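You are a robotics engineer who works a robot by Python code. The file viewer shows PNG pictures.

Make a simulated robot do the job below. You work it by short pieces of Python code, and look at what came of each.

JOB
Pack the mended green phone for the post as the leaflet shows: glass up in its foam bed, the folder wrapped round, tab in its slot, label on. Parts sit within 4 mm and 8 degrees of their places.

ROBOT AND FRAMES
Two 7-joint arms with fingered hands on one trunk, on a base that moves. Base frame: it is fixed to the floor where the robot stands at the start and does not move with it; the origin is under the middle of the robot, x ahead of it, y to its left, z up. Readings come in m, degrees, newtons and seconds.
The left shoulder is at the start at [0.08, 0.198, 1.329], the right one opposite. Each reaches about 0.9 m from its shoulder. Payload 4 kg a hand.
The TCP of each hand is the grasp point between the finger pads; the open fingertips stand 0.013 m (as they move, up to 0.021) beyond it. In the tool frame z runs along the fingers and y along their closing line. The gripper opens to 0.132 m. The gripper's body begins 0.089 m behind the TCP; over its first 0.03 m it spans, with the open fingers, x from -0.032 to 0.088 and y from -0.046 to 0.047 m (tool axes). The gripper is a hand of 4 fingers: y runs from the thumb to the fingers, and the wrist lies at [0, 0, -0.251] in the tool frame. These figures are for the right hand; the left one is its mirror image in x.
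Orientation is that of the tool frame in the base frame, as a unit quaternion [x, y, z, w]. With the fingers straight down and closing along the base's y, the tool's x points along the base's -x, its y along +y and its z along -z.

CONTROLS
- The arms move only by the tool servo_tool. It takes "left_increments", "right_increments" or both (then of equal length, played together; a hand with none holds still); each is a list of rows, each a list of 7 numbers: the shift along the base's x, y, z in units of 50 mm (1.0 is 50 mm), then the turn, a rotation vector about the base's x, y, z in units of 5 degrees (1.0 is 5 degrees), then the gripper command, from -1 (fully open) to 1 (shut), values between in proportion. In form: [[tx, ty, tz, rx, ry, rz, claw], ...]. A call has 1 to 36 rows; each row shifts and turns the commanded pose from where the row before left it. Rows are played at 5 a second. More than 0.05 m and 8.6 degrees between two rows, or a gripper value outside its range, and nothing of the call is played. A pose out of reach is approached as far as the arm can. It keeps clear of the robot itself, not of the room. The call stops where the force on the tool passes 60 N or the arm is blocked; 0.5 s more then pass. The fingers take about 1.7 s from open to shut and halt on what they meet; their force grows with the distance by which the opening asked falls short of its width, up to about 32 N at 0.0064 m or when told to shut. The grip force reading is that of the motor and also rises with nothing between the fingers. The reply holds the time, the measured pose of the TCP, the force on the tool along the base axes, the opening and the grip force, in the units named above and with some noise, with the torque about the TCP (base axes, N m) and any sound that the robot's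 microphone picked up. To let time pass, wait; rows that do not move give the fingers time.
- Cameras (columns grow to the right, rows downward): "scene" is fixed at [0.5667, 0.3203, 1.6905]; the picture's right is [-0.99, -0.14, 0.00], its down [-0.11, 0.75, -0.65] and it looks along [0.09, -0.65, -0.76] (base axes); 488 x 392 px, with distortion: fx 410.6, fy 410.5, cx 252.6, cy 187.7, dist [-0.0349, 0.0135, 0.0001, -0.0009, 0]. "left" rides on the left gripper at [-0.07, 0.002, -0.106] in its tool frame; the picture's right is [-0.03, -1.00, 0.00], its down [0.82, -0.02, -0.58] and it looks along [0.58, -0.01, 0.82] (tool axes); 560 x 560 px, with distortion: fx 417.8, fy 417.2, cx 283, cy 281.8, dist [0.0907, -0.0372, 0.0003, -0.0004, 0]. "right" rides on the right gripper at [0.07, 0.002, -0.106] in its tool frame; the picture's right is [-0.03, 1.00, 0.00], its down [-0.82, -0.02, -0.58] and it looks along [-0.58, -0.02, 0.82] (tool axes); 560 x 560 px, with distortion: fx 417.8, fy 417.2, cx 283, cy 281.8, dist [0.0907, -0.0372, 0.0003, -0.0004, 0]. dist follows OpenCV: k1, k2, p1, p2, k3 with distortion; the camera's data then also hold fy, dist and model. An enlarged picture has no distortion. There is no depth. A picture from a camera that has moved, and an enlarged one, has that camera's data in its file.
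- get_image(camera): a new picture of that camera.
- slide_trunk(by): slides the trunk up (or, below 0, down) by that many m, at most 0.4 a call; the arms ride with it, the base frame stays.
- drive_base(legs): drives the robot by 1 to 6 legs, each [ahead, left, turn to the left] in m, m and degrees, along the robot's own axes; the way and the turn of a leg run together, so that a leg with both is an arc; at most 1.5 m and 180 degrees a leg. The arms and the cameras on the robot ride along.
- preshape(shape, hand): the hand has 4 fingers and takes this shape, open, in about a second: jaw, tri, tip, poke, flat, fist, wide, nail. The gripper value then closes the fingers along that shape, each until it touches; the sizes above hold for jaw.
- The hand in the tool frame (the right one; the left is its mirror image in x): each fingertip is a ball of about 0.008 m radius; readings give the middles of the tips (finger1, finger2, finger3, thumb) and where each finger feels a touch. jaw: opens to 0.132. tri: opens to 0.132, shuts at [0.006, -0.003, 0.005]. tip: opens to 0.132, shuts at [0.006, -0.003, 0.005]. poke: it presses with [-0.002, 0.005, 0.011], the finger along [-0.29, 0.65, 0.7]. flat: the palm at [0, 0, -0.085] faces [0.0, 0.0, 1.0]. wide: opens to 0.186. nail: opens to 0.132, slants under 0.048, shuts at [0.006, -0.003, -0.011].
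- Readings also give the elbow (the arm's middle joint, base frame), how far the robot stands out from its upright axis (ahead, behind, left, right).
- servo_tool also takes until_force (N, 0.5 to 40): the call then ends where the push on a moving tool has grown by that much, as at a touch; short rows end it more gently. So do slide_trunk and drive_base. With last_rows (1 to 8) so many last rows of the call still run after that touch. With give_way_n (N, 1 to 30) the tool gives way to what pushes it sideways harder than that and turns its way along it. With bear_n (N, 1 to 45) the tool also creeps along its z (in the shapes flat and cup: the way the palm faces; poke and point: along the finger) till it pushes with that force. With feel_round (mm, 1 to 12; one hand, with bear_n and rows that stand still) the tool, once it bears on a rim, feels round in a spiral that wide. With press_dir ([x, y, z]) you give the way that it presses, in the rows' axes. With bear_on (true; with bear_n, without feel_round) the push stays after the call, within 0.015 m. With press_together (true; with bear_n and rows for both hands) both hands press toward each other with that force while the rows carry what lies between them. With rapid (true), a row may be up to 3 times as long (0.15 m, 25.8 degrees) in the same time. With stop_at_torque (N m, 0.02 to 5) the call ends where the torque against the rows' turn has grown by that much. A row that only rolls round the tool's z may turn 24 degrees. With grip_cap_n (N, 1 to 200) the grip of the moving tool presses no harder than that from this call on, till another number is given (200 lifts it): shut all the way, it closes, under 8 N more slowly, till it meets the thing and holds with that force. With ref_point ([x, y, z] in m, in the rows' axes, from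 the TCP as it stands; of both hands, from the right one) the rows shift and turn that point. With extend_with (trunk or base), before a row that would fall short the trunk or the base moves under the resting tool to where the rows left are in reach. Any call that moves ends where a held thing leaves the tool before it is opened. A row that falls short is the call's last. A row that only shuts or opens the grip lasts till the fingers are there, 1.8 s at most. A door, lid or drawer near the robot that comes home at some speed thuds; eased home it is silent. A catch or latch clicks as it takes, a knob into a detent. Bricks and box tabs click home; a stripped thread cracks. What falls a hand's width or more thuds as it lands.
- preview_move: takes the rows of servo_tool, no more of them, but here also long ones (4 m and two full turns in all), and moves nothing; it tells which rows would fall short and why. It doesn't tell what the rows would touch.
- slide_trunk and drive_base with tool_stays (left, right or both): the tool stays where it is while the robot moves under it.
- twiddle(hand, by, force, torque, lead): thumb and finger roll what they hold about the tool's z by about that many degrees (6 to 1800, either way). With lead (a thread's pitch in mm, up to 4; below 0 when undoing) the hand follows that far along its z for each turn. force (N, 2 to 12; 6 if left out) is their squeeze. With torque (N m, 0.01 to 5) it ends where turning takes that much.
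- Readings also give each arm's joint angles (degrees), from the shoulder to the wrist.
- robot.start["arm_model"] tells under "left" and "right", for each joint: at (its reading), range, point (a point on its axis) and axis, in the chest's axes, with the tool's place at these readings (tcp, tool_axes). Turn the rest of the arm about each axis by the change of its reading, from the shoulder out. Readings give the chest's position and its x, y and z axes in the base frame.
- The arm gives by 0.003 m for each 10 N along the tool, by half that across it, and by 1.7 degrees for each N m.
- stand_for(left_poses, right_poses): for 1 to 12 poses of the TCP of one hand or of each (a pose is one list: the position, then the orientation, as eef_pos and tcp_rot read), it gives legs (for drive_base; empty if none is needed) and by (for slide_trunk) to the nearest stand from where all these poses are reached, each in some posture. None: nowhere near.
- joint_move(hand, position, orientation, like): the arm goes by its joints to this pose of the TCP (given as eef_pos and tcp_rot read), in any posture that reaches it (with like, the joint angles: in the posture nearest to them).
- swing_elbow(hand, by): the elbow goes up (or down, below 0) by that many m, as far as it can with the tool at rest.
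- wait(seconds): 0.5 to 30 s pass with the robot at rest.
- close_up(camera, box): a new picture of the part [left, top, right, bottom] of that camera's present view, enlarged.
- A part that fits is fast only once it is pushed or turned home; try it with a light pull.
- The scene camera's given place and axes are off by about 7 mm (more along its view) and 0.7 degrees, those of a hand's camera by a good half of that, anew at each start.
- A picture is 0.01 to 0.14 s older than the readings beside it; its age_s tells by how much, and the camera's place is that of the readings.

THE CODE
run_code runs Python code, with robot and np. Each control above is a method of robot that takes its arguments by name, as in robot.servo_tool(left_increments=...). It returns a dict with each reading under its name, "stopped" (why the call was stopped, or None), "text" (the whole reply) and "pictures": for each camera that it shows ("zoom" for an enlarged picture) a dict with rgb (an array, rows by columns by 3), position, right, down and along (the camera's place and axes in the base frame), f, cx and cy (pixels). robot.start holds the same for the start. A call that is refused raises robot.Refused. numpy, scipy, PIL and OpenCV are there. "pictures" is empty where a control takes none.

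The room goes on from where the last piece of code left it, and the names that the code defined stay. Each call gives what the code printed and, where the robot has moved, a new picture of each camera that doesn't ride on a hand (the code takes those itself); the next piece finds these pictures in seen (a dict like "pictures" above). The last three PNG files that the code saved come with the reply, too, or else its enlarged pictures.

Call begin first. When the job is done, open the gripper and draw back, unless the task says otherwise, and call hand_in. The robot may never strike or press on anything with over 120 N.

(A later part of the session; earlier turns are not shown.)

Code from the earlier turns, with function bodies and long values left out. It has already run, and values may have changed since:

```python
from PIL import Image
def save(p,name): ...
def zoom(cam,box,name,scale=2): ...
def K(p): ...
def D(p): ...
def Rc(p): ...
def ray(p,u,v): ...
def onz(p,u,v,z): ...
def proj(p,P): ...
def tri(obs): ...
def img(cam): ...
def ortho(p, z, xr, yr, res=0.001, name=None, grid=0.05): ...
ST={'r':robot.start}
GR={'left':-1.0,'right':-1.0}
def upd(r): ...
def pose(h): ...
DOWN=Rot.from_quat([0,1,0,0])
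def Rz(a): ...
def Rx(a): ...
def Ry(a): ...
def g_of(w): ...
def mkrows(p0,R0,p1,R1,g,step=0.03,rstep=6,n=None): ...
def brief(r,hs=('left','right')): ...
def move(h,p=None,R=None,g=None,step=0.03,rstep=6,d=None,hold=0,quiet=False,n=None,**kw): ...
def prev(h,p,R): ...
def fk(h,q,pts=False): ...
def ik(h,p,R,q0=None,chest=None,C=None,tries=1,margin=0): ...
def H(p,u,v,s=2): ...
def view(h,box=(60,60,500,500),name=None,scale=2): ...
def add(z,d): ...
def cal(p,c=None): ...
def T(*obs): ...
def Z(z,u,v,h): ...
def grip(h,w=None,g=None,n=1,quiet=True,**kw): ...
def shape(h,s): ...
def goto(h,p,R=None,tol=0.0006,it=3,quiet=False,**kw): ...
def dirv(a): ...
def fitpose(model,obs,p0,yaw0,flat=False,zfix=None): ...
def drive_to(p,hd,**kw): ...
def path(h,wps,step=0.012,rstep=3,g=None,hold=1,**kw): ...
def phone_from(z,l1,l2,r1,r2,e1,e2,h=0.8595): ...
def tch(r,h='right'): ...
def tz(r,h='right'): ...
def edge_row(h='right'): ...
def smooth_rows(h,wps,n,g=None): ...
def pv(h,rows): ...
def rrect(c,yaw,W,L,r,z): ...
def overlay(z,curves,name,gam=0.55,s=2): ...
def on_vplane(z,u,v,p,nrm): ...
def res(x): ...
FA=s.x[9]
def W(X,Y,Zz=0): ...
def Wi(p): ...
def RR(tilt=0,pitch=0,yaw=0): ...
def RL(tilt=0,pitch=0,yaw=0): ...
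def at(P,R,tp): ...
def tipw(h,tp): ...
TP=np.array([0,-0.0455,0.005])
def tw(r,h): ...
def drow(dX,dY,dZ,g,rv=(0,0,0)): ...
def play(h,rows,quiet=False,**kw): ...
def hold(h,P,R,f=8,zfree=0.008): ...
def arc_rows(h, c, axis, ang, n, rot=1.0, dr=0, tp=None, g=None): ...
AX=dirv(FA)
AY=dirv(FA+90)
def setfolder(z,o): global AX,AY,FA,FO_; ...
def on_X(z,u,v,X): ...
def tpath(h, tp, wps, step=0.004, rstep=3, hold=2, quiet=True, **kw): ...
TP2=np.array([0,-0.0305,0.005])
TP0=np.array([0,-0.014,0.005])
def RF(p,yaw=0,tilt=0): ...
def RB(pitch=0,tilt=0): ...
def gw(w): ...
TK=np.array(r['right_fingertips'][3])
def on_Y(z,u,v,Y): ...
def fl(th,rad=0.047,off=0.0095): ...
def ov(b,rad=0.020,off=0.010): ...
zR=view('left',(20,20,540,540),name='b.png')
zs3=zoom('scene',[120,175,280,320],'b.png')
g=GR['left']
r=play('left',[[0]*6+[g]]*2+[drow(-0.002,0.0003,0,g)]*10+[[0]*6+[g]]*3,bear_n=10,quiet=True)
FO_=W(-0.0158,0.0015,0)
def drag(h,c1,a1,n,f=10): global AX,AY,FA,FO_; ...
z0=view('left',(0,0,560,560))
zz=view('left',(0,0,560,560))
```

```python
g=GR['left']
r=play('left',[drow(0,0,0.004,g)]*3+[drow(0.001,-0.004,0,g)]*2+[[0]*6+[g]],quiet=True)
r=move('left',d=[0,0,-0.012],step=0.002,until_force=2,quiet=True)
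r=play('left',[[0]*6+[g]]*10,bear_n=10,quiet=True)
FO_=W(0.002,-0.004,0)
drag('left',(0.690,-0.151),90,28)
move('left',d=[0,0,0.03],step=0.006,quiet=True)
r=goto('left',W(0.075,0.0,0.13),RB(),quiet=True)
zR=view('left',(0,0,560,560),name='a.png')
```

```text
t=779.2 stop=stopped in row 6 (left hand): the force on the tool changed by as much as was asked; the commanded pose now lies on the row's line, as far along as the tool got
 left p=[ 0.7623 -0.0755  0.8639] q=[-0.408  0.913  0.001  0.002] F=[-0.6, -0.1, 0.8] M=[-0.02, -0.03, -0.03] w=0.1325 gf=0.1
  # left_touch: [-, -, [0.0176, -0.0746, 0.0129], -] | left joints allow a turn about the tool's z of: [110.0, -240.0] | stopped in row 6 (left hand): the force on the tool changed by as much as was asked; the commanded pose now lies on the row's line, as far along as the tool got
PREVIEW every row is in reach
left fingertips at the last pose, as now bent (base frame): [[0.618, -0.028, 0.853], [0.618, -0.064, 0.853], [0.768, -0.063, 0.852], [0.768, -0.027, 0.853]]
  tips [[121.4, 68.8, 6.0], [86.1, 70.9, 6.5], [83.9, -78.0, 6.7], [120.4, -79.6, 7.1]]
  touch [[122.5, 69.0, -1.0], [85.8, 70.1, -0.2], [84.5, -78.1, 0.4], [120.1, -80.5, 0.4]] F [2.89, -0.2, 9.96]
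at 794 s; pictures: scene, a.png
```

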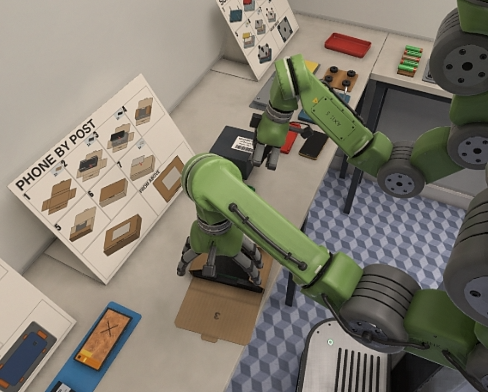

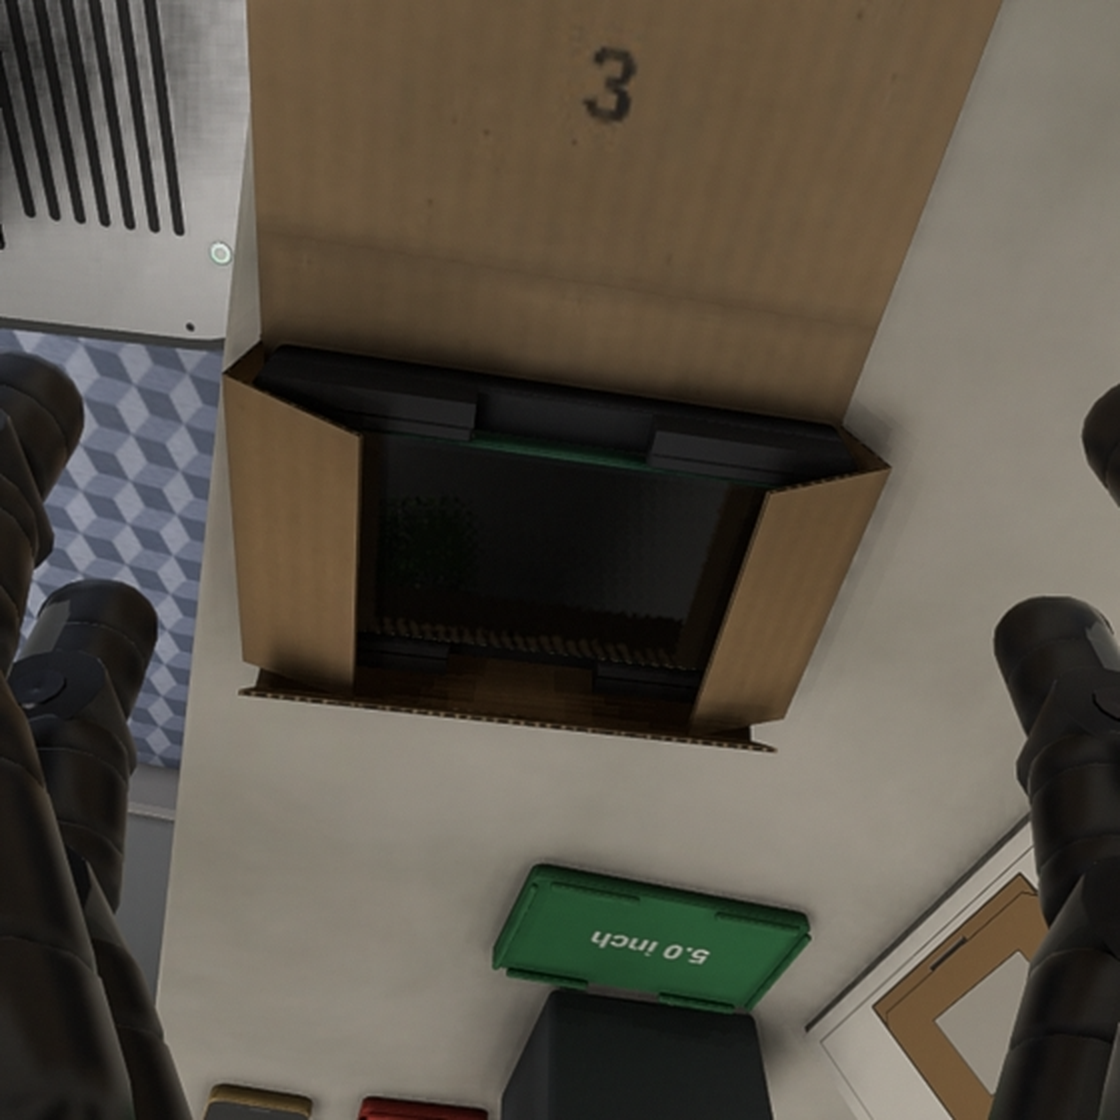

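```python
def QR(tilt=0,pitch=0,yaw=0): return Rz(FA-90+yaw)*Rx(tilt)*Ry(pitch)*DOWN
def QL(tilt=0,pitch=0,yaw=0): return Rz(FA-90+yaw)*Rx(tilt)*Ry(pitch)*Rz(180)*DOWN
FA=84.5;AX=dirv(FA);AY=dirv(FA+90)
shape('left','jaw')
r=goto('left',W(0.07,0.07,0.14),QL(),quiet=True)
zR=view('left',(20,20,540,540),name='a.png');print(r['left_joint angles'],r['chest position'])
```

```text
[-24.0, -39.9, 83.9, 73.4, 108.6, 160.8, 42.6] [0.2458, -0.1037, 1.3571]
at 800 s; pictures: scene, a.png
```

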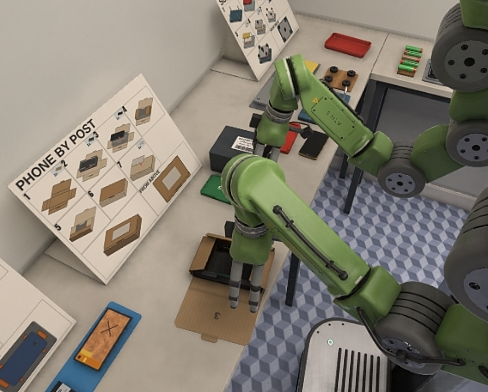

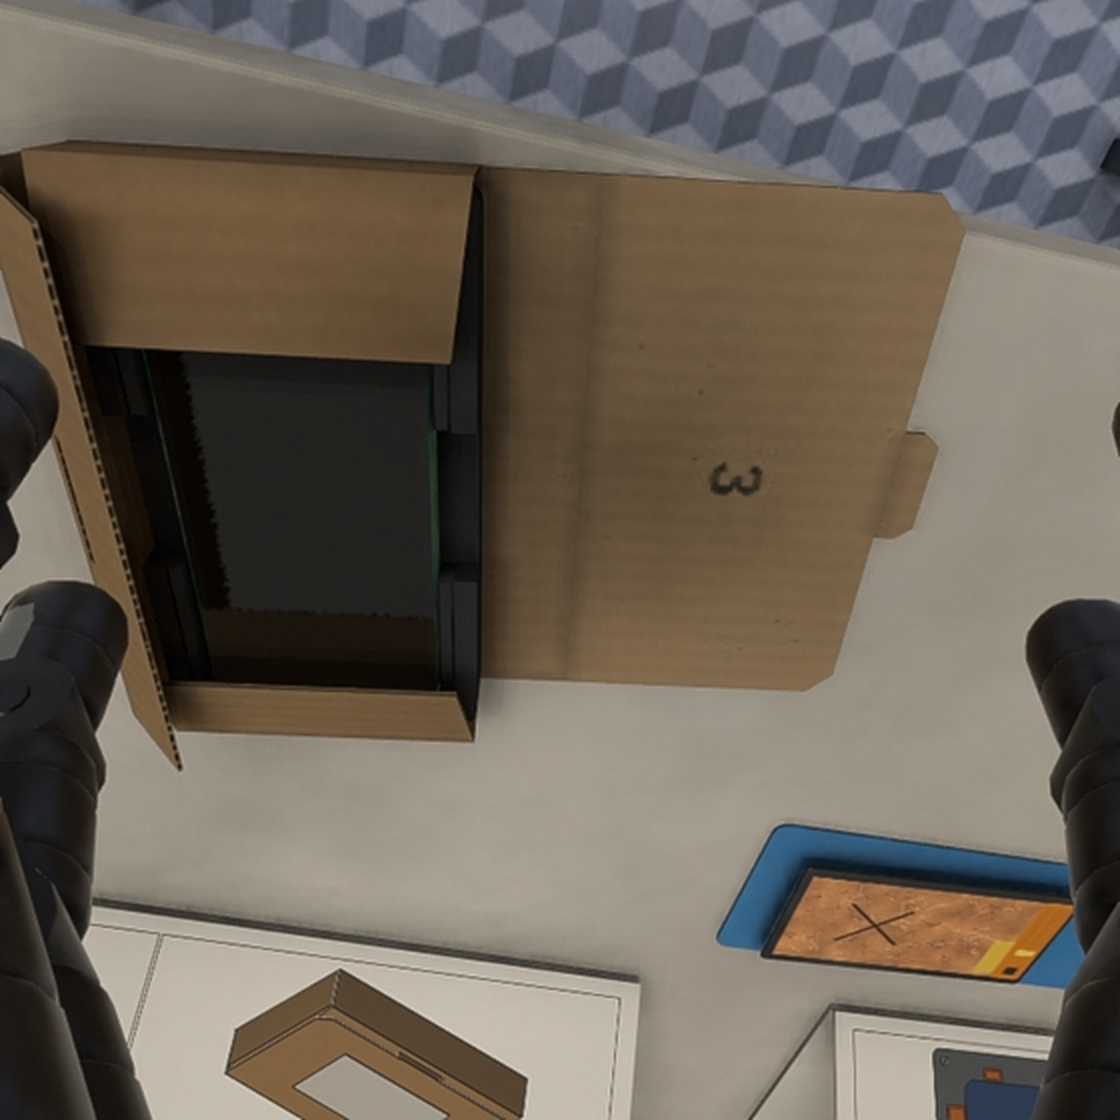

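```python
zS=zoom('scene',(60,40,400,380),'s.png')
zL=view('left',(20,20,540,540),'l.png')
print(ST['r']['text'])
```

```text
t: 800.6
left_eef_pos: [0.626, -0.0746, 0.9902]
left_tcp_rot: [0.999, -0.05, 0.0, 0.0]
left_force: [0.8, 0.3, 0.2]
left_mean force: [-0.09, 0.01, -0.46]
left_moment: [0.04, -0.02, 0.0]
left_grip_width: 0.1303
left_grip_force: 0.1
left_shape: jaw
left_fingertips: [[-0.0186, 0.0744, 0.0045], [0.0177, 0.074, 0.0044], [0.0187, -0.0735, 0.0047], [-0.0195, -0.0738, 0.0055]]
left_joint angles: [-24.0, -39.8, 83.9, 73.3, 108.6, 160.8, 42.5]
left_elbow: [0.373, 0.0694, 1.1359]
right_eef_pos: [0.652, -0.387, 0.9728]
right_tcp_rot: [-0.041, 0.991, 0.006, 0.129]
right_force: [0.0, -0.6, 0.3]
right_mean force: [-0.31, 0.4, 0.02]
right_moment: [-0.01, 0.04, 0.0]
right_grip_width: 0.0001
right_grip_force: 0.0
right_shape: poke
right_fingertips: [[0.0178, 0.0113, -0.0326], [-0.0182, 0.0107, -0.0324], [-0.0184, -0.0108, -0.0329], [0.0005, 0.0, 0.0051]]
right_joint angles: [11.2, -23.8, 45.6, 105.0, 125.4, 148.4, 11.0]
right_elbow: [0.3313, -0.3141, 1.0646]
trunk travel left (down, up): [-0.766, 0.074]
robot x, y, heading: [0.246, -0.0991, -5.6]
stands out: [0.461, 0.275, 0.315, 0.315]
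chest position: [0.2459, -0.1037, 1.357]
chest axes: [[0.9953, -0.0964, -0.0012], [0.0964, 0.9953, 0.0003], [0.0012, -0.0005, 1.0]]
at 801 s; pictures: scene, s.png, l.png
```

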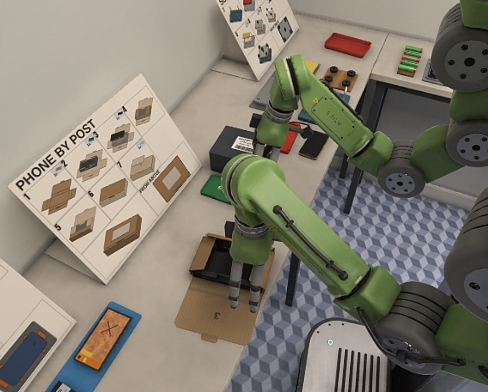

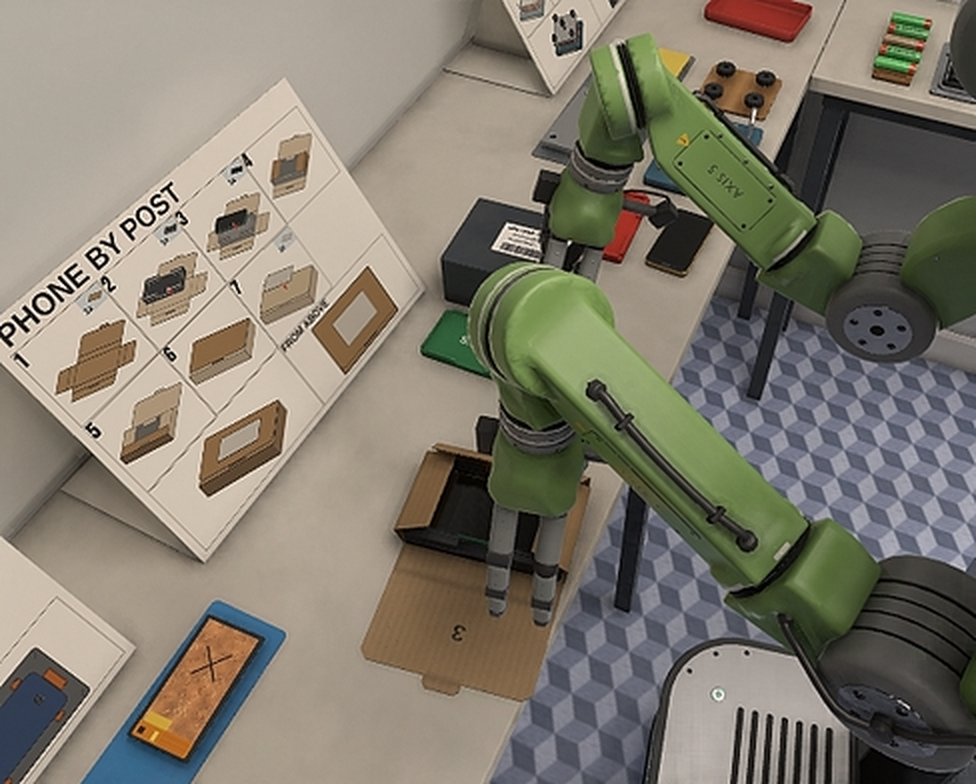

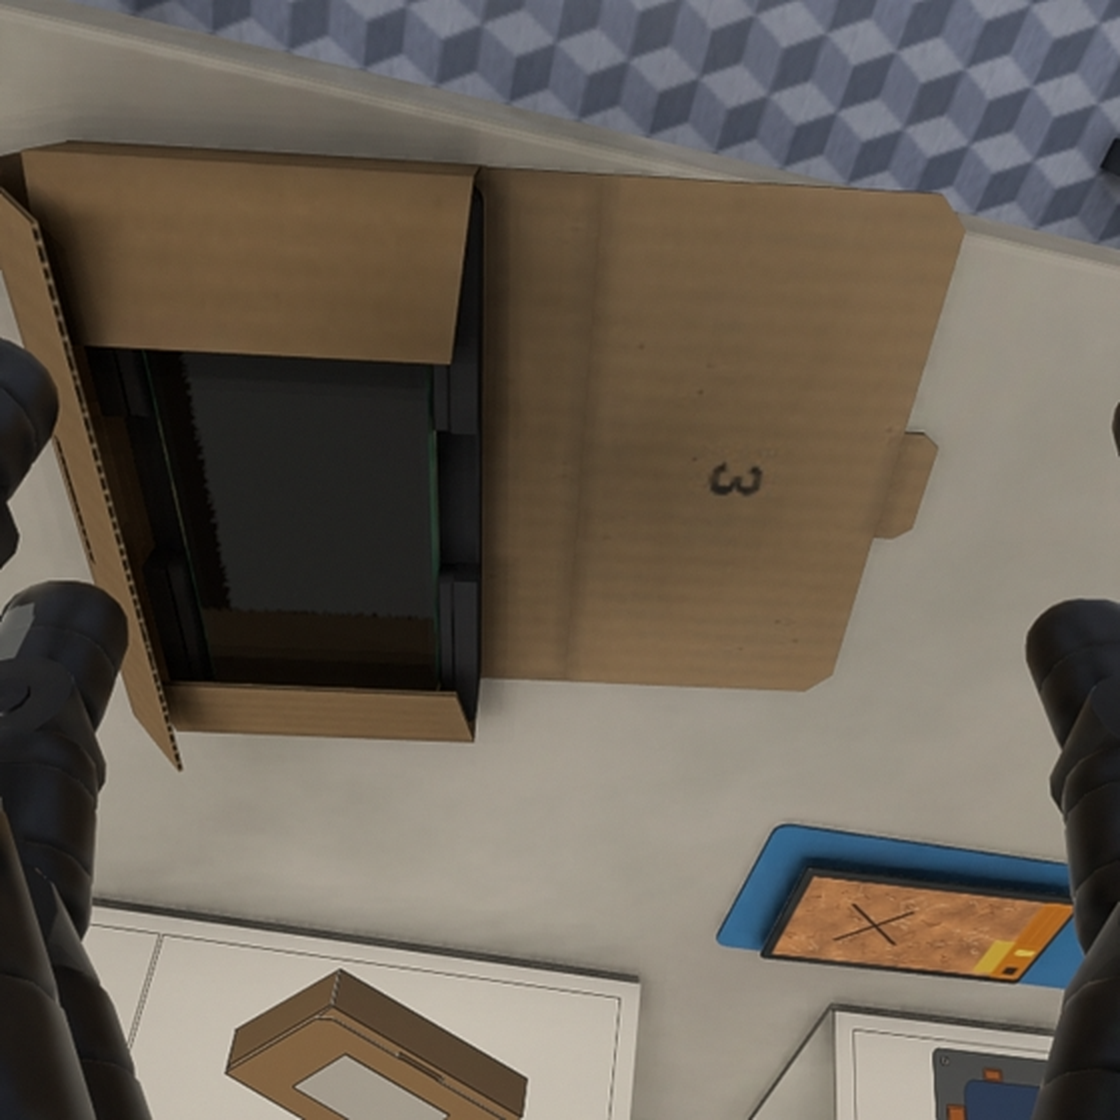

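```python
setfolder(zL,{'lid_l1':(943,194),'lid_l2':(964,228),'tab_l0':(906,433),'tab_r0':(872,537),'lid_r2':(832,676),'lid_r1':(805,691),'base_bl':(481,168)})
print(FO_,FA)
cur=[np.array([W(*p) for p in [(0.0484,0.083,0),(0.1615,0.0825,0),(0.1696,0.075,0),(0.1696,0.018,0),(0.1804,0.0139,0),(0.1804,-0.0139,0),(0.1696,-0.018,0),(0.1696,-0.075,0),(0.1615,-0.0825,0),(0.0484,-0.083,0)]]),np.array([W(0.0784,-0.083,0),W(0.0784,0.083,0)])]
overlay(zL,cur,'o.png',gam=0.8)
print(TP,TP2,TP0,TK)
print(robot.start['arm_model']['left']['range'])
```

```text
pose [ 0.6831 -0.1564  0.8515] [83.1925  0.     -0.    ] rms px 0.42
[ 0.6831 -0.1564  0.8515] 83.1924822570223
[ 0.     -0.0455  0.005 ] [ 0.     -0.0305  0.005 ] [ 0.    -0.014  0.005] [-0.0002 -0.0003  0.0059]
[[-107.0, 107.0], [-66.0, 124.0], [-26.0, 95.0], [2.0, 147.0], [-164.0, 164.0], [-164.0, 164.0], [-172.0, 172.0]]
at 801 s; pictures: o.png
```

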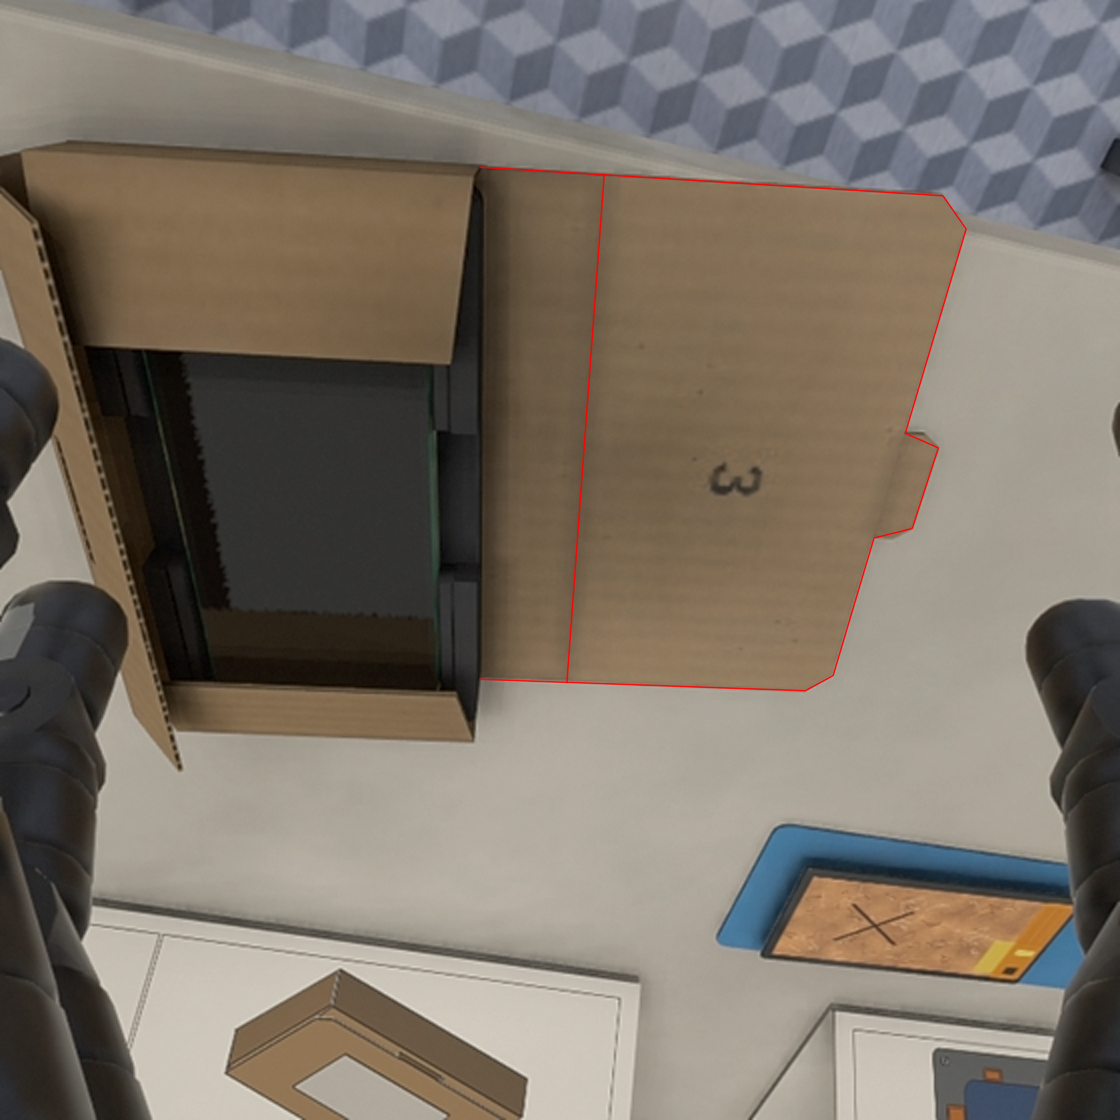

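```python
RT=QL(-37)
pL=at(W(0.205,-0.018,0.04),RT,TP)
print(pL, ik('left',pL,RT))
for pit in (-10,10):
    R_=QL(-37,pit);print(pit,ik('left',at(W(0.19,-0.018,0.01),R_,TP),R_))
RH=QR(22,-22)
pR=at(W(0.145,0.045,0.007),RH,TK)
print(pR,ik('right',pR,RH))
for t_,p_ in ((22,-10),(15,-15),(30,-15)):
    R_=QR(t_,p_);print(t_,p_,ik('right',at(W(0.145,0.045,0.007),R_,TK),R_))
p0,R0=pose('left')
pv('left',mkrows(p0,R0,pL+[0,0,0.03],RT,g_of(0.075))+[drow(0,0,-0.03,g_of(0.075)),drow(-0.02,0,-0.03,g_of(0.075))]);
```

```text
[0.7213 0.0119 0.9229] (np.float64(1.625436388226092e-06), array([ 16.2645, -13.8493,  55.6659,  60.5819, 161.4072, 143.0933,  27.253 ]))
-10 (np.float64(0.06457125364688625), array([ 14.2098,  11.4909, -12.133 , 111.461 , 164.    , 139.1591,  36.8135]))
10 (np.float64(6.359592618152543e-07), array([ 12.3882,  -3.6494,  49.8404,  48.8279, 156.0261, 146.7807,  22.4523]))
[ 0.653  -0.0085  0.8636] (np.float64(1.30177703142599e-05), array([-47.7351, -13.4418,  23.9596,  94.4837, 150.7666,  88.638 , 117.3381]))
22 -10 (np.float64(1.5668326513745719e-06), array([-40.9865,  -7.4676,  24.0695,  90.1   , 157.5395, 101.696 , 103.5542]))
15 -15 (np.float64(3.3503769841308087e-06), array([-46.7929,  -6.0045,  23.6593,  89.8201, 145.7344, 104.5247, 107.0186]))
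30 -15 (np.float64(0.009323818247124666), array([-40.1296,   4.3783, -12.0644, 114.9312, 164.    ,  90.9025, 108.9789]))
PREVIEW every row is in reach
left fingertips at the last pose, as now bent (base frame): [[0.693, -0.067, 0.934], [0.729, -0.071, 0.934], [0.743, 0.047, 0.845], [0.706, 0.051, 0.845]]
at 801 s; pictures: scene
```

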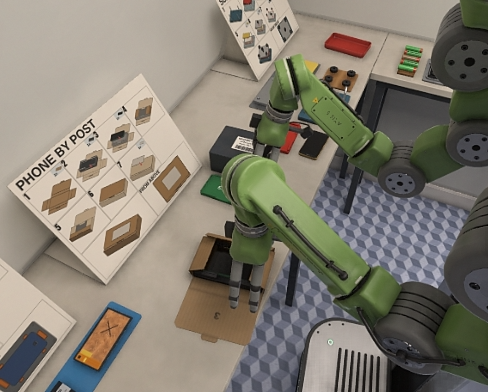

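```python
move('left',pL+[0,0,0.03],RT,g=g_of(0.075),hold=2)
p0,R0=pose('right')
wps=[(np.array([0.63,-0.30,0.99]),QR(5,-18)),(W(0.04,0.06,0.125),QR(15,-20)),(at(W(0.145,0.045,0.06),RH,TK),RH)]
rows=smooth_rows('right',wps,22)
p=pv('right',rows)
if 'every row' in p['text']:
    r=play('right',rows+[[0]*6+[GR['right']]]);tw(r,'right');tw(r,'left')
print(ST['r']['right_joint angles'],ST['r']['left_joint angles'],ST['r']['chest position'])
zS=zoom('scene',(120,160,340,380),'s.png')
```

```text
t=802.8 stop=None
 left p=[0.7198 0.0135 0.9548] q=[ 0.947 -0.055 -0.02   0.315] F=[-0.3, -0.3, 1.2] M=[-0.02, -0.02, -0.01] w=0.0745 gf=0.2
  # left_mean force: [0.08, 0.09, -0.08] | right_mean force: [-0.15, 0.15, -0.09] | left joints allow a turn about the tool's z of: [200.0, -150.0]
PREVIEW every row is in reach
right fingertips at the last pose, as now bent (base frame): [[0.624, -0.005, 0.942], [0.656, -0.014, 0.955], [0.654, -0.034, 0.947], [0.655, -0.008, 0.912]]
t=808.2 stop=None
 right p=[ 0.6532 -0.0093  0.9153] q=[0.095 0.96  0.175 0.196] F=[0.3, 0.4, -0.1] M=[-0.01, -0.02, 0.01] w=0.0001 gf=0.2
  # right joints allow a turn about the tool's z of: [60.0, -280.0]
  tips [[144.3, 75.7, 90.0], [138.7, 42.2, 102.0], [118.5, 42.3, 94.4], [144.4, 45.7, 59.2]]
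  touch [None, None, None, None] F [0.3, 0.4, -0.1]
  tips [[134.8, 0.7, 126.6], [134.6, -34.3, 126.8], [206.5, -34.6, 72.3], [208.0, 2.3, 72.0]]
  touch [None, None, None, None] F [-0.2, 0.0, 0.5]
[-48.0, -2.4, 6.9, 113.5, 143.1, 106.1, 109.3] [16.6, -17.0, 64.1, 59.0, 156.3, 150.4, 23.6] [0.2467, -0.1027, 1.3542]
at 808 s; pictures: scene, s.png
```

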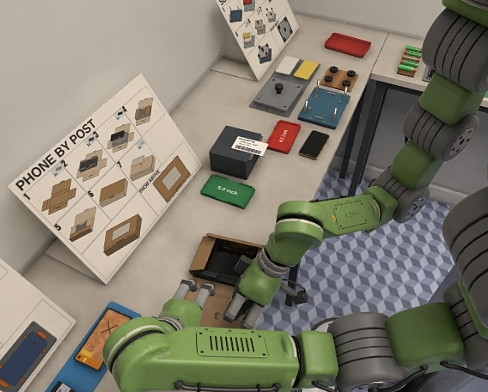

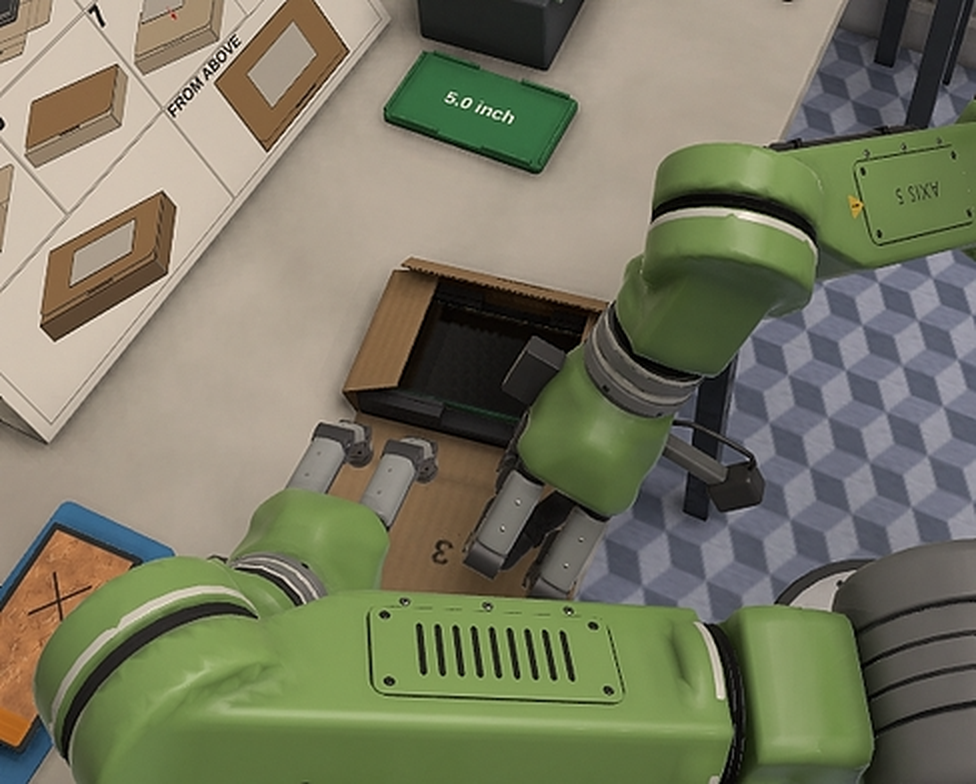

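```python
r=hold('right',at(W(0.145,0.045,0.0065),RH,TK),RH,f=12);tw(r,'right')
r=tpath('left',TP,[((0.196,-0.018,0.02),RT)],step=0.008,until_force=3)
r=move('left',d=[0,0,-0.018],step=0.002,until_force=1.5,quiet=True);print(r['stopped']);tw(r,'left');tw(r,'right')
zr=view('right',(100,100,460,460),'r.png')
zl=view('left',(200,100,560,460),'l.png')
```

```text
t=811.5 stop=stopped in row 6 (right hand): the force on the tool changed by as much as was asked; the commanded pose now lies on the row's line, as far along as the tool got
 right p=[ 0.6522 -0.0077  0.8647] q=[0.095 0.959 0.178 0.199] F=[0.3, 0.3, 1.8] M=[0.02, -0.02, 0.01] w=0.0001 gf=0.1
  # right_touch: [-, -, -, [0.001, -0.0001, 0.0149]] | right joints allow a turn about the tool's z of: [50.0, -290.0] | stopped in row 6 (right hand): the force on the tool changed by as much as was asked; the commanded pose now lies on the row's line, as far along as the tool got
  tips [[146.1, 76.5, 37.7], [140.4, 43.1, 50.0], [120.3, 43.2, 42.3], [147.5, 46.0, 8.5]]
  touch [None, None, None, [152.6, 42.6, -0.1]] F [-1.2, -2.22, 10.08]
  tips [[122.7, -2.2, 74.5], [122.4, -37.2, 74.8], [194.4, -37.8, 20.4], [196.0, -0.9, 20.1]]
  touch [None, None, None, None] F [-0.21, 0.09, -0.23]
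t=819.1 stop=stopped in row 8 (left hand): the force on the tool changed by as much as was asked; the commanded pose now lies on the row's line, as far along as the tool got
 left p=[0.7202 0.0016 0.8911] q=[ 0.947 -0.056 -0.021  0.315] F=[0.1, 0.7, 0.5] M=[0.03, 0.01, 0.05] w=0.0746 gf=0.0
  # left_touch: [-, -, -, [-0.014, -0.0505, 0.0137]] | right_still pressing with: 12 | right_touch: [-, -, -, [0.0013, 0.001, 0.0159]] | left joints allow a turn about the tool's z of: [200.0, -140.0] | stopped in row 8 (left hand): the force on the tool changed by as much as was asked; the commanded pose now lies on the row's line, as far along as the tool got
stopped in row 8 (left hand): the force on the tool changed by as much as was asked; the commanded pose now lies on the row's line, as far along as the tool got
  tips [[122.2, -0.7, 62.6], [121.9, -35.7, 62.9], [193.9, -36.3, 8.5], [193.7, 1.4, 9.3]]
  touch [None, None, None, [193.5, -3.9, -1.6]] F [0.1, 0.7, 0.5]
  tips [[147.0, 76.3, 39.6], [141.2, 42.9, 51.9], [121.1, 43.0, 44.2], [147.0, 45.3, 9.2]]
  touch [None, None, None, [152.1, 42.5, 0.0]] F [0.2, 1.2, 12.1]
at 820 s; pictures: scene, r.png, l.png
```

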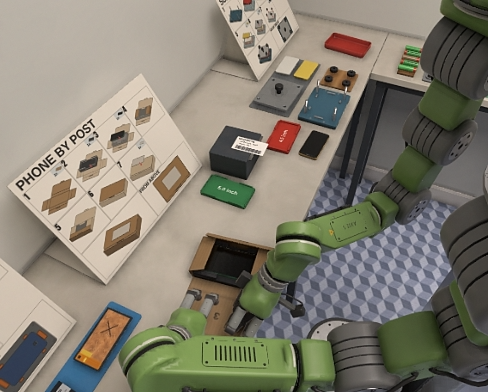

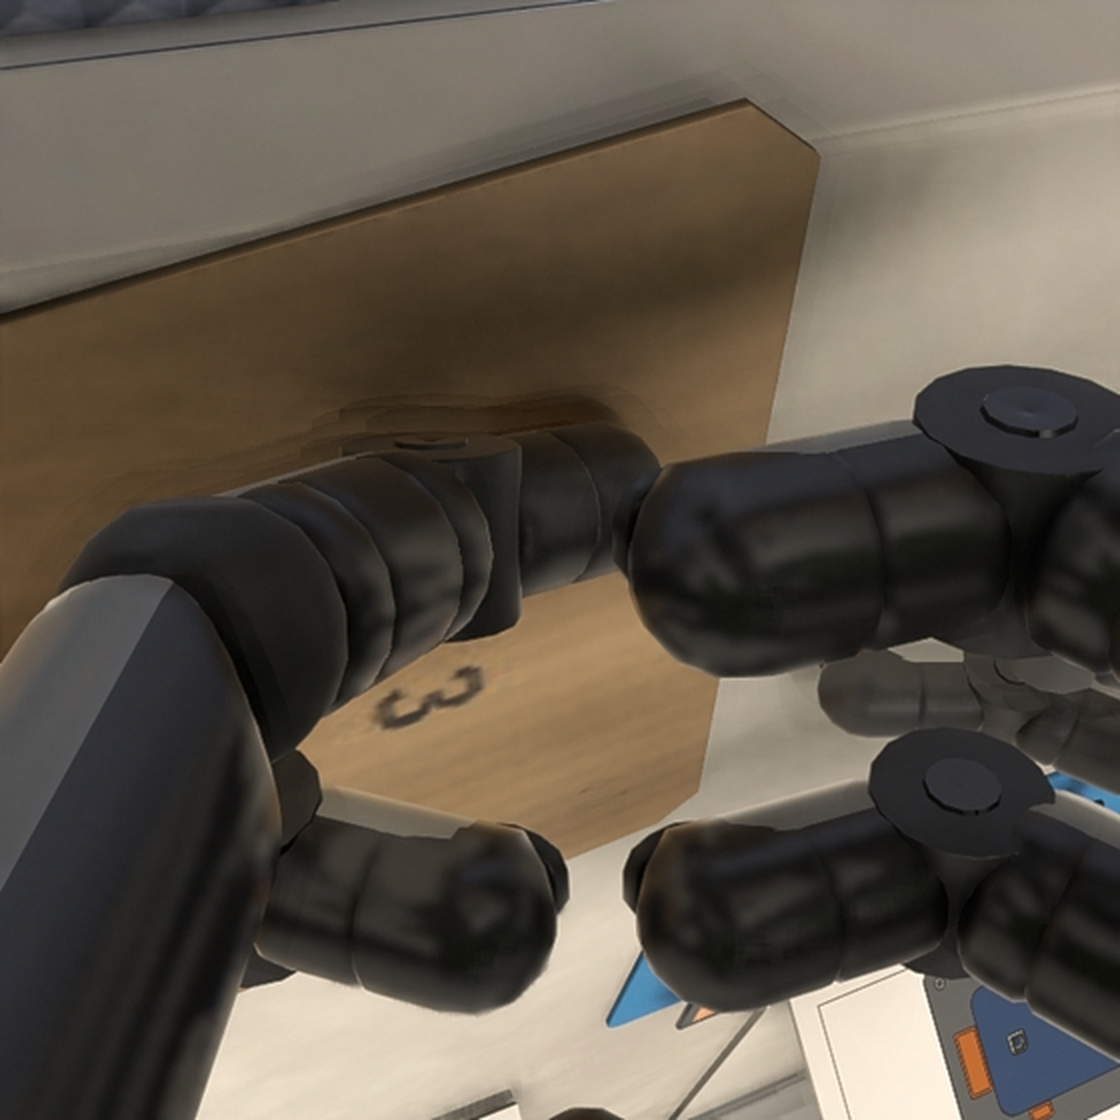

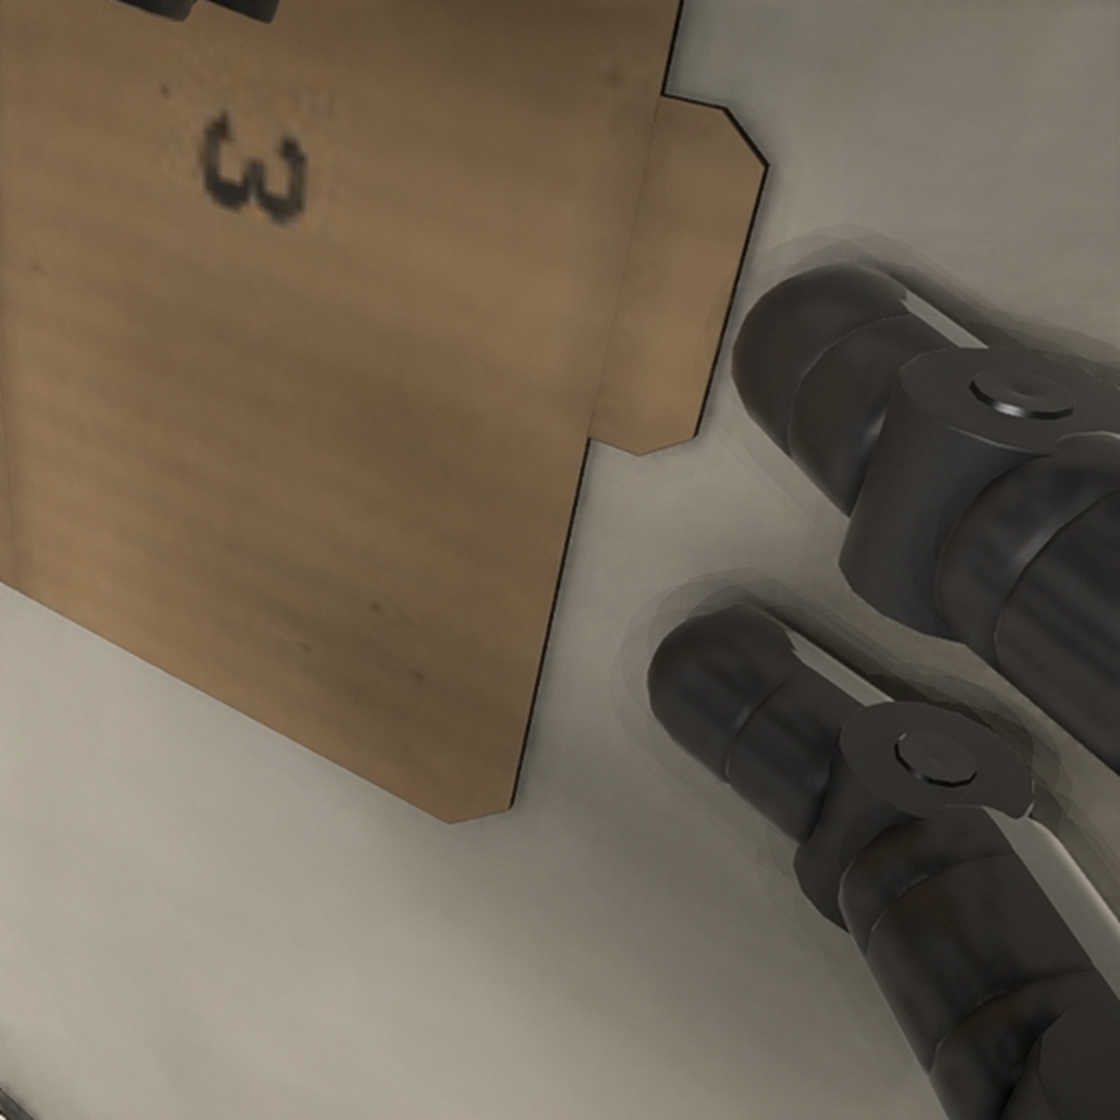

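```python
g=GR['left']
r=play('left',[[0]*6+[g]]*3+[drow(-0.001,0,0,g)]*11+[[0]*6+[g]]*2,bear_n=2.5,press_dir=[0,0,-1],quiet=True);tw(r,'left')
for i in range(6):
    r=play('left',[drow(-0.0005,0,0,g)]*2+[[0]*6+[g]]*3,bear_n=2.5,press_dir=[0,0,-1],quiet=True);tw(r,'left')
    Fx=np.array(r['left_mean force'])@AX
    print('Fx',Fx)
    if Fx>3.8: break
tw(r,'right')
zl=view('left',(200,100,560,460),'l.png')
```

```text
tips [[112.5, -1.9, 62.9], [112.2, -36.9, 63.2], [184.4, -37.5, 9.1], [184.8, -1.2, 8.4]]
  touch [None, None, None, [184.4, -2.0, 0.2]] F [0.0, 0.44, 2.55]
  tips [[112.2, -2.3, 62.7], [111.9, -37.3, 63.0], [184.1, -37.9, 8.9], [184.7, -0.5, 8.5]]
  touch [None, None, None, [185.0, -1.0, 0.4]] F [-0.21, 1.29, 2.27]
Fx 1.2560132600965306
  tips [[112.0, -1.6, 63.0], [111.6, -36.6, 63.4], [183.8, -37.6, 9.4], [184.7, -1.2, 8.6]]
  touch [None, None, None, [183.7, 0.2, -0.4]] F [0.36, 3.32, 3.18]
Fx 3.339266211298741
  tips [[110.5, -1.6, 62.1], [110.2, -36.6, 62.4], [182.4, -37.2, 8.3], [184.6, 0.4, 7.4]]
  touch [None, None, None, [182.7, 1.3, -2.5]] F [0.22, 4.67, 2.8]
Fx 4.663153866982643
  tips [[146.0, 76.6, 39.1], [140.4, 43.3, 51.5], [120.3, 43.3, 43.8], [145.6, 45.7, 7.9]]
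  touch [None, None, None, [151.2, 42.9, 0.9]] F [-0.19, -0.29, 11.71]
at 829 s; pictures: scene, l.png
```

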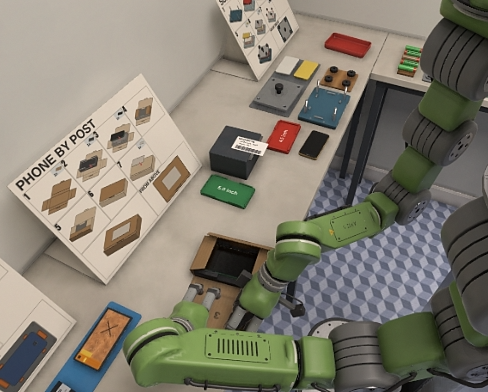

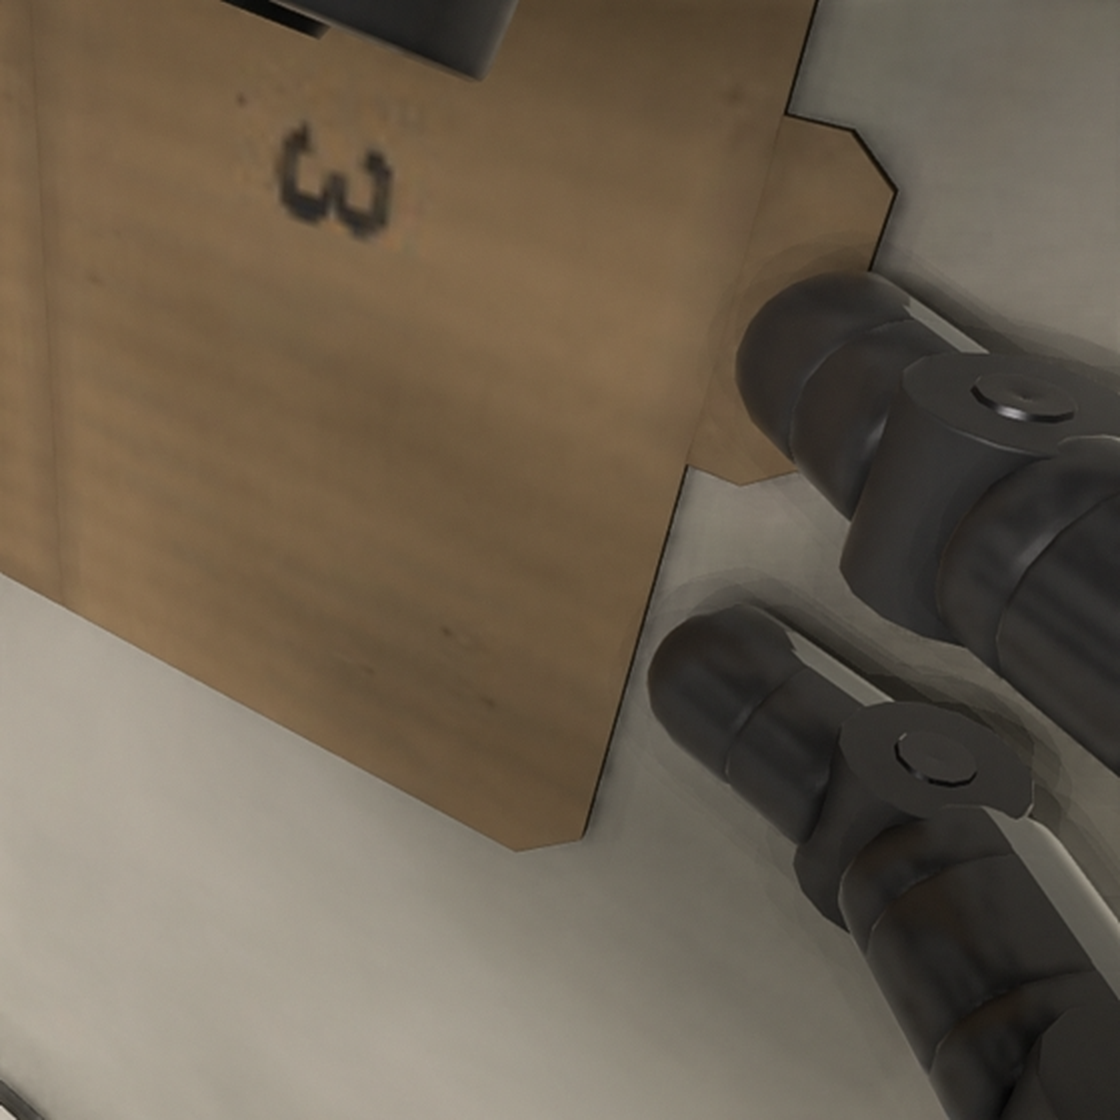

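```python
def tarc(a0,a1,rad,n,g):
    A=np.radians(np.linspace(a0,a1,n+1));return [drow(rad*(np.cos(A[i+1])-np.cos(A[i])),0,rad*(np.sin(A[i+1])-np.sin(A[i])),g) for i in range(n)]
g=GR['left']
r=play('left',[drow(0,0,0.0005,g)]+tarc(0,60,0.0095,10,g)+[[0]*6+[g]]*3,quiet=True);tw(r,'left');tw(r,'right')
zl=view('left',(260,100,560,400),'l.png')
```

```text
tips [[103.1, -0.9, 72.2], [103.0, -35.9, 72.7], [174.9, -36.4, 18.2], [175.3, 0.8, 18.1]]
  touch [None, None, None, None] F [-0.09, -0.19, -0.07]
  tips [[144.8, 75.9, 37.5], [139.0, 42.5, 49.9], [118.9, 42.6, 42.2], [145.6, 45.2, 7.7]]
  touch [None, None, None, [149.4, 42.1, -1.0]] F [0.08, -1.85, 11.61]
at 832 s; pictures: scene, l.png
```

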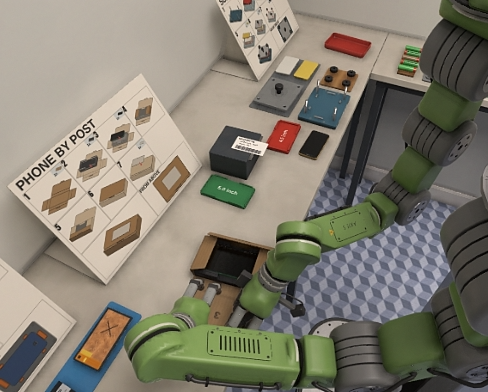

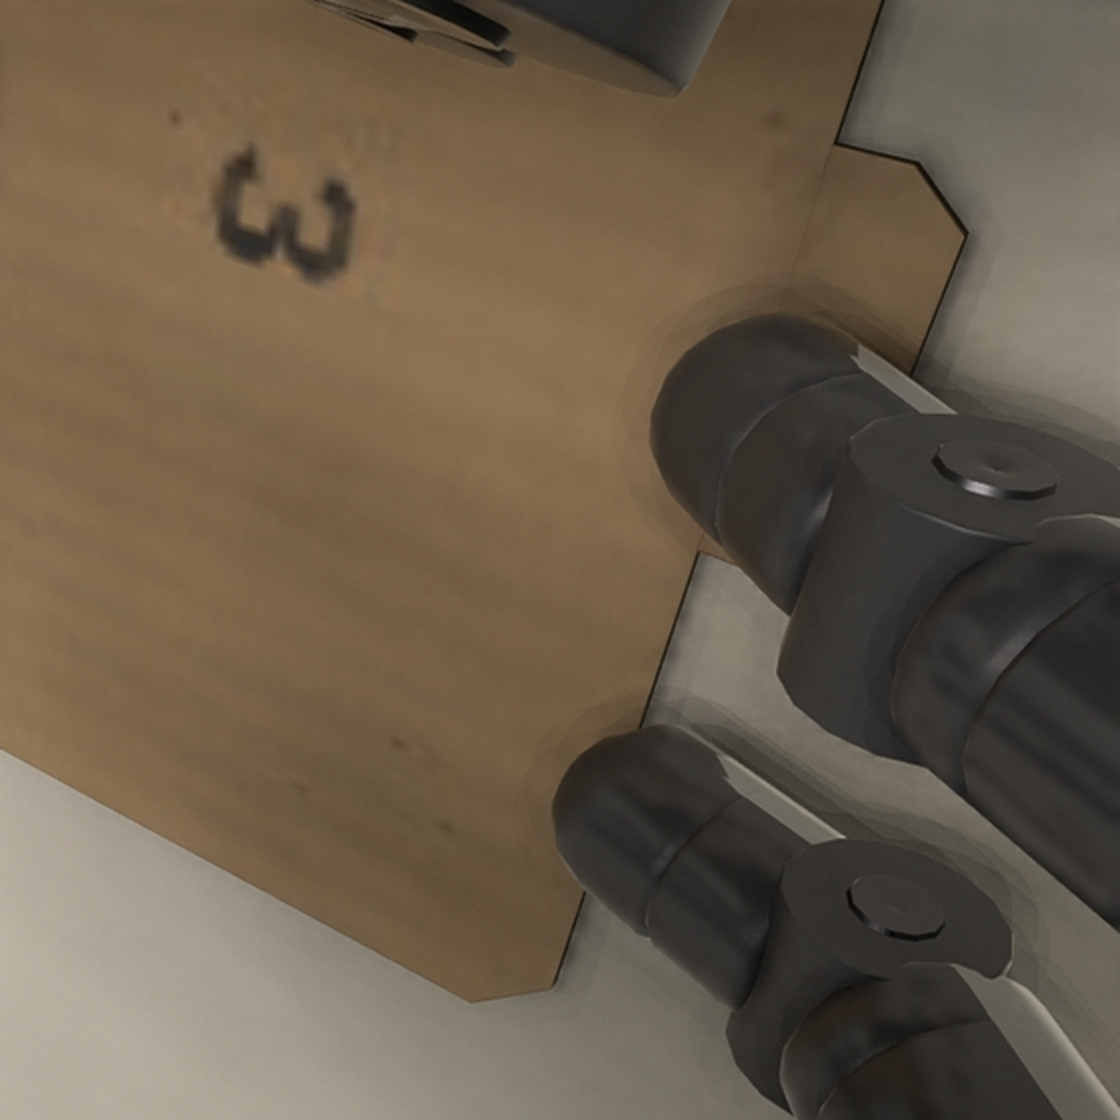

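```python
r=tpath('left',TP,[((0.19,-0.03,0.03),RT),((0.185,-0.046,0.016),RT)],step=0.008,until_force=3)
RH2=QR(0,-12)
r=tpath('right',TK,[((0.14,0.05,0.03),RH),((0.11,0.056,0.075),QR(10,-15)),((0.028,0.057,0.07),RH2)],step=0.015)
r=tpath('right',TK,[((0.028,0.057,0.045),RH2)],step=0.005,until_force=3)
r=tpath('right',TK,[((0.028,0.057,0.026),RH2)],step=0.002,until_force=5)
zl=view('left',(0,0,560,560),'l.png')
zS=zoom('scene',(150,200,310,360),'s.png')
```

```text
tips [[113.6, -27.7, 68.7], [113.1, -62.7, 69.0], [184.8, -63.9, 14.2], [185.5, -26.7, 14.2]]
  touch [None, None, None, None] F [0.52, -0.27, 0.2]
  tips [[41.1, 83.0, 98.5], [40.5, 47.7, 105.6], [19.0, 47.7, 106.3], [29.5, 58.6, 65.2]]
  touch [None, None, None, None] F [-0.27, 0.04, -0.15]
  tips [[38.4, 83.1, 79.8], [37.8, 47.8, 86.9], [16.3, 47.7, 87.4], [27.1, 58.6, 46.4]]
  touch [None, None, None, None] F [-0.11, 0.3, -0.02]
t=841.4 stop=stopped in row 9 (right hand): the force on the tool changed by as much as was asked; the commanded pose now lies on the row's line, as far along as the tool got
 right p=[ 0.6272 -0.1207  0.8907] q=[ 0.06   0.993 -0.006  0.103] F=[-0.3, -0.5, 1.9] M=[-0.02, -0.03, 0.04] w=0.0001 gf=0.0
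  # right_touch: [-, -, -, [0.0008, 0.001, 0.0162]] | right joints allow a turn about the tool's z of: [100.0, -260.0] | stopped in row 9 (right hand): the force on the tool changed by as much as was asked; the commanded pose now lies on the row's line, as far along as the tool got
  tips [[40.2, 83.8, 67.5], [39.5, 48.6, 74.7], [18.0, 48.5, 75.2], [28.8, 59.3, 34.1]]
  touch [None, None, None, [29.8, 57.2, 23.2]] F [-0.3, -0.5, 1.9]
at 842 s; pictures: scene, l.png, s.png
```

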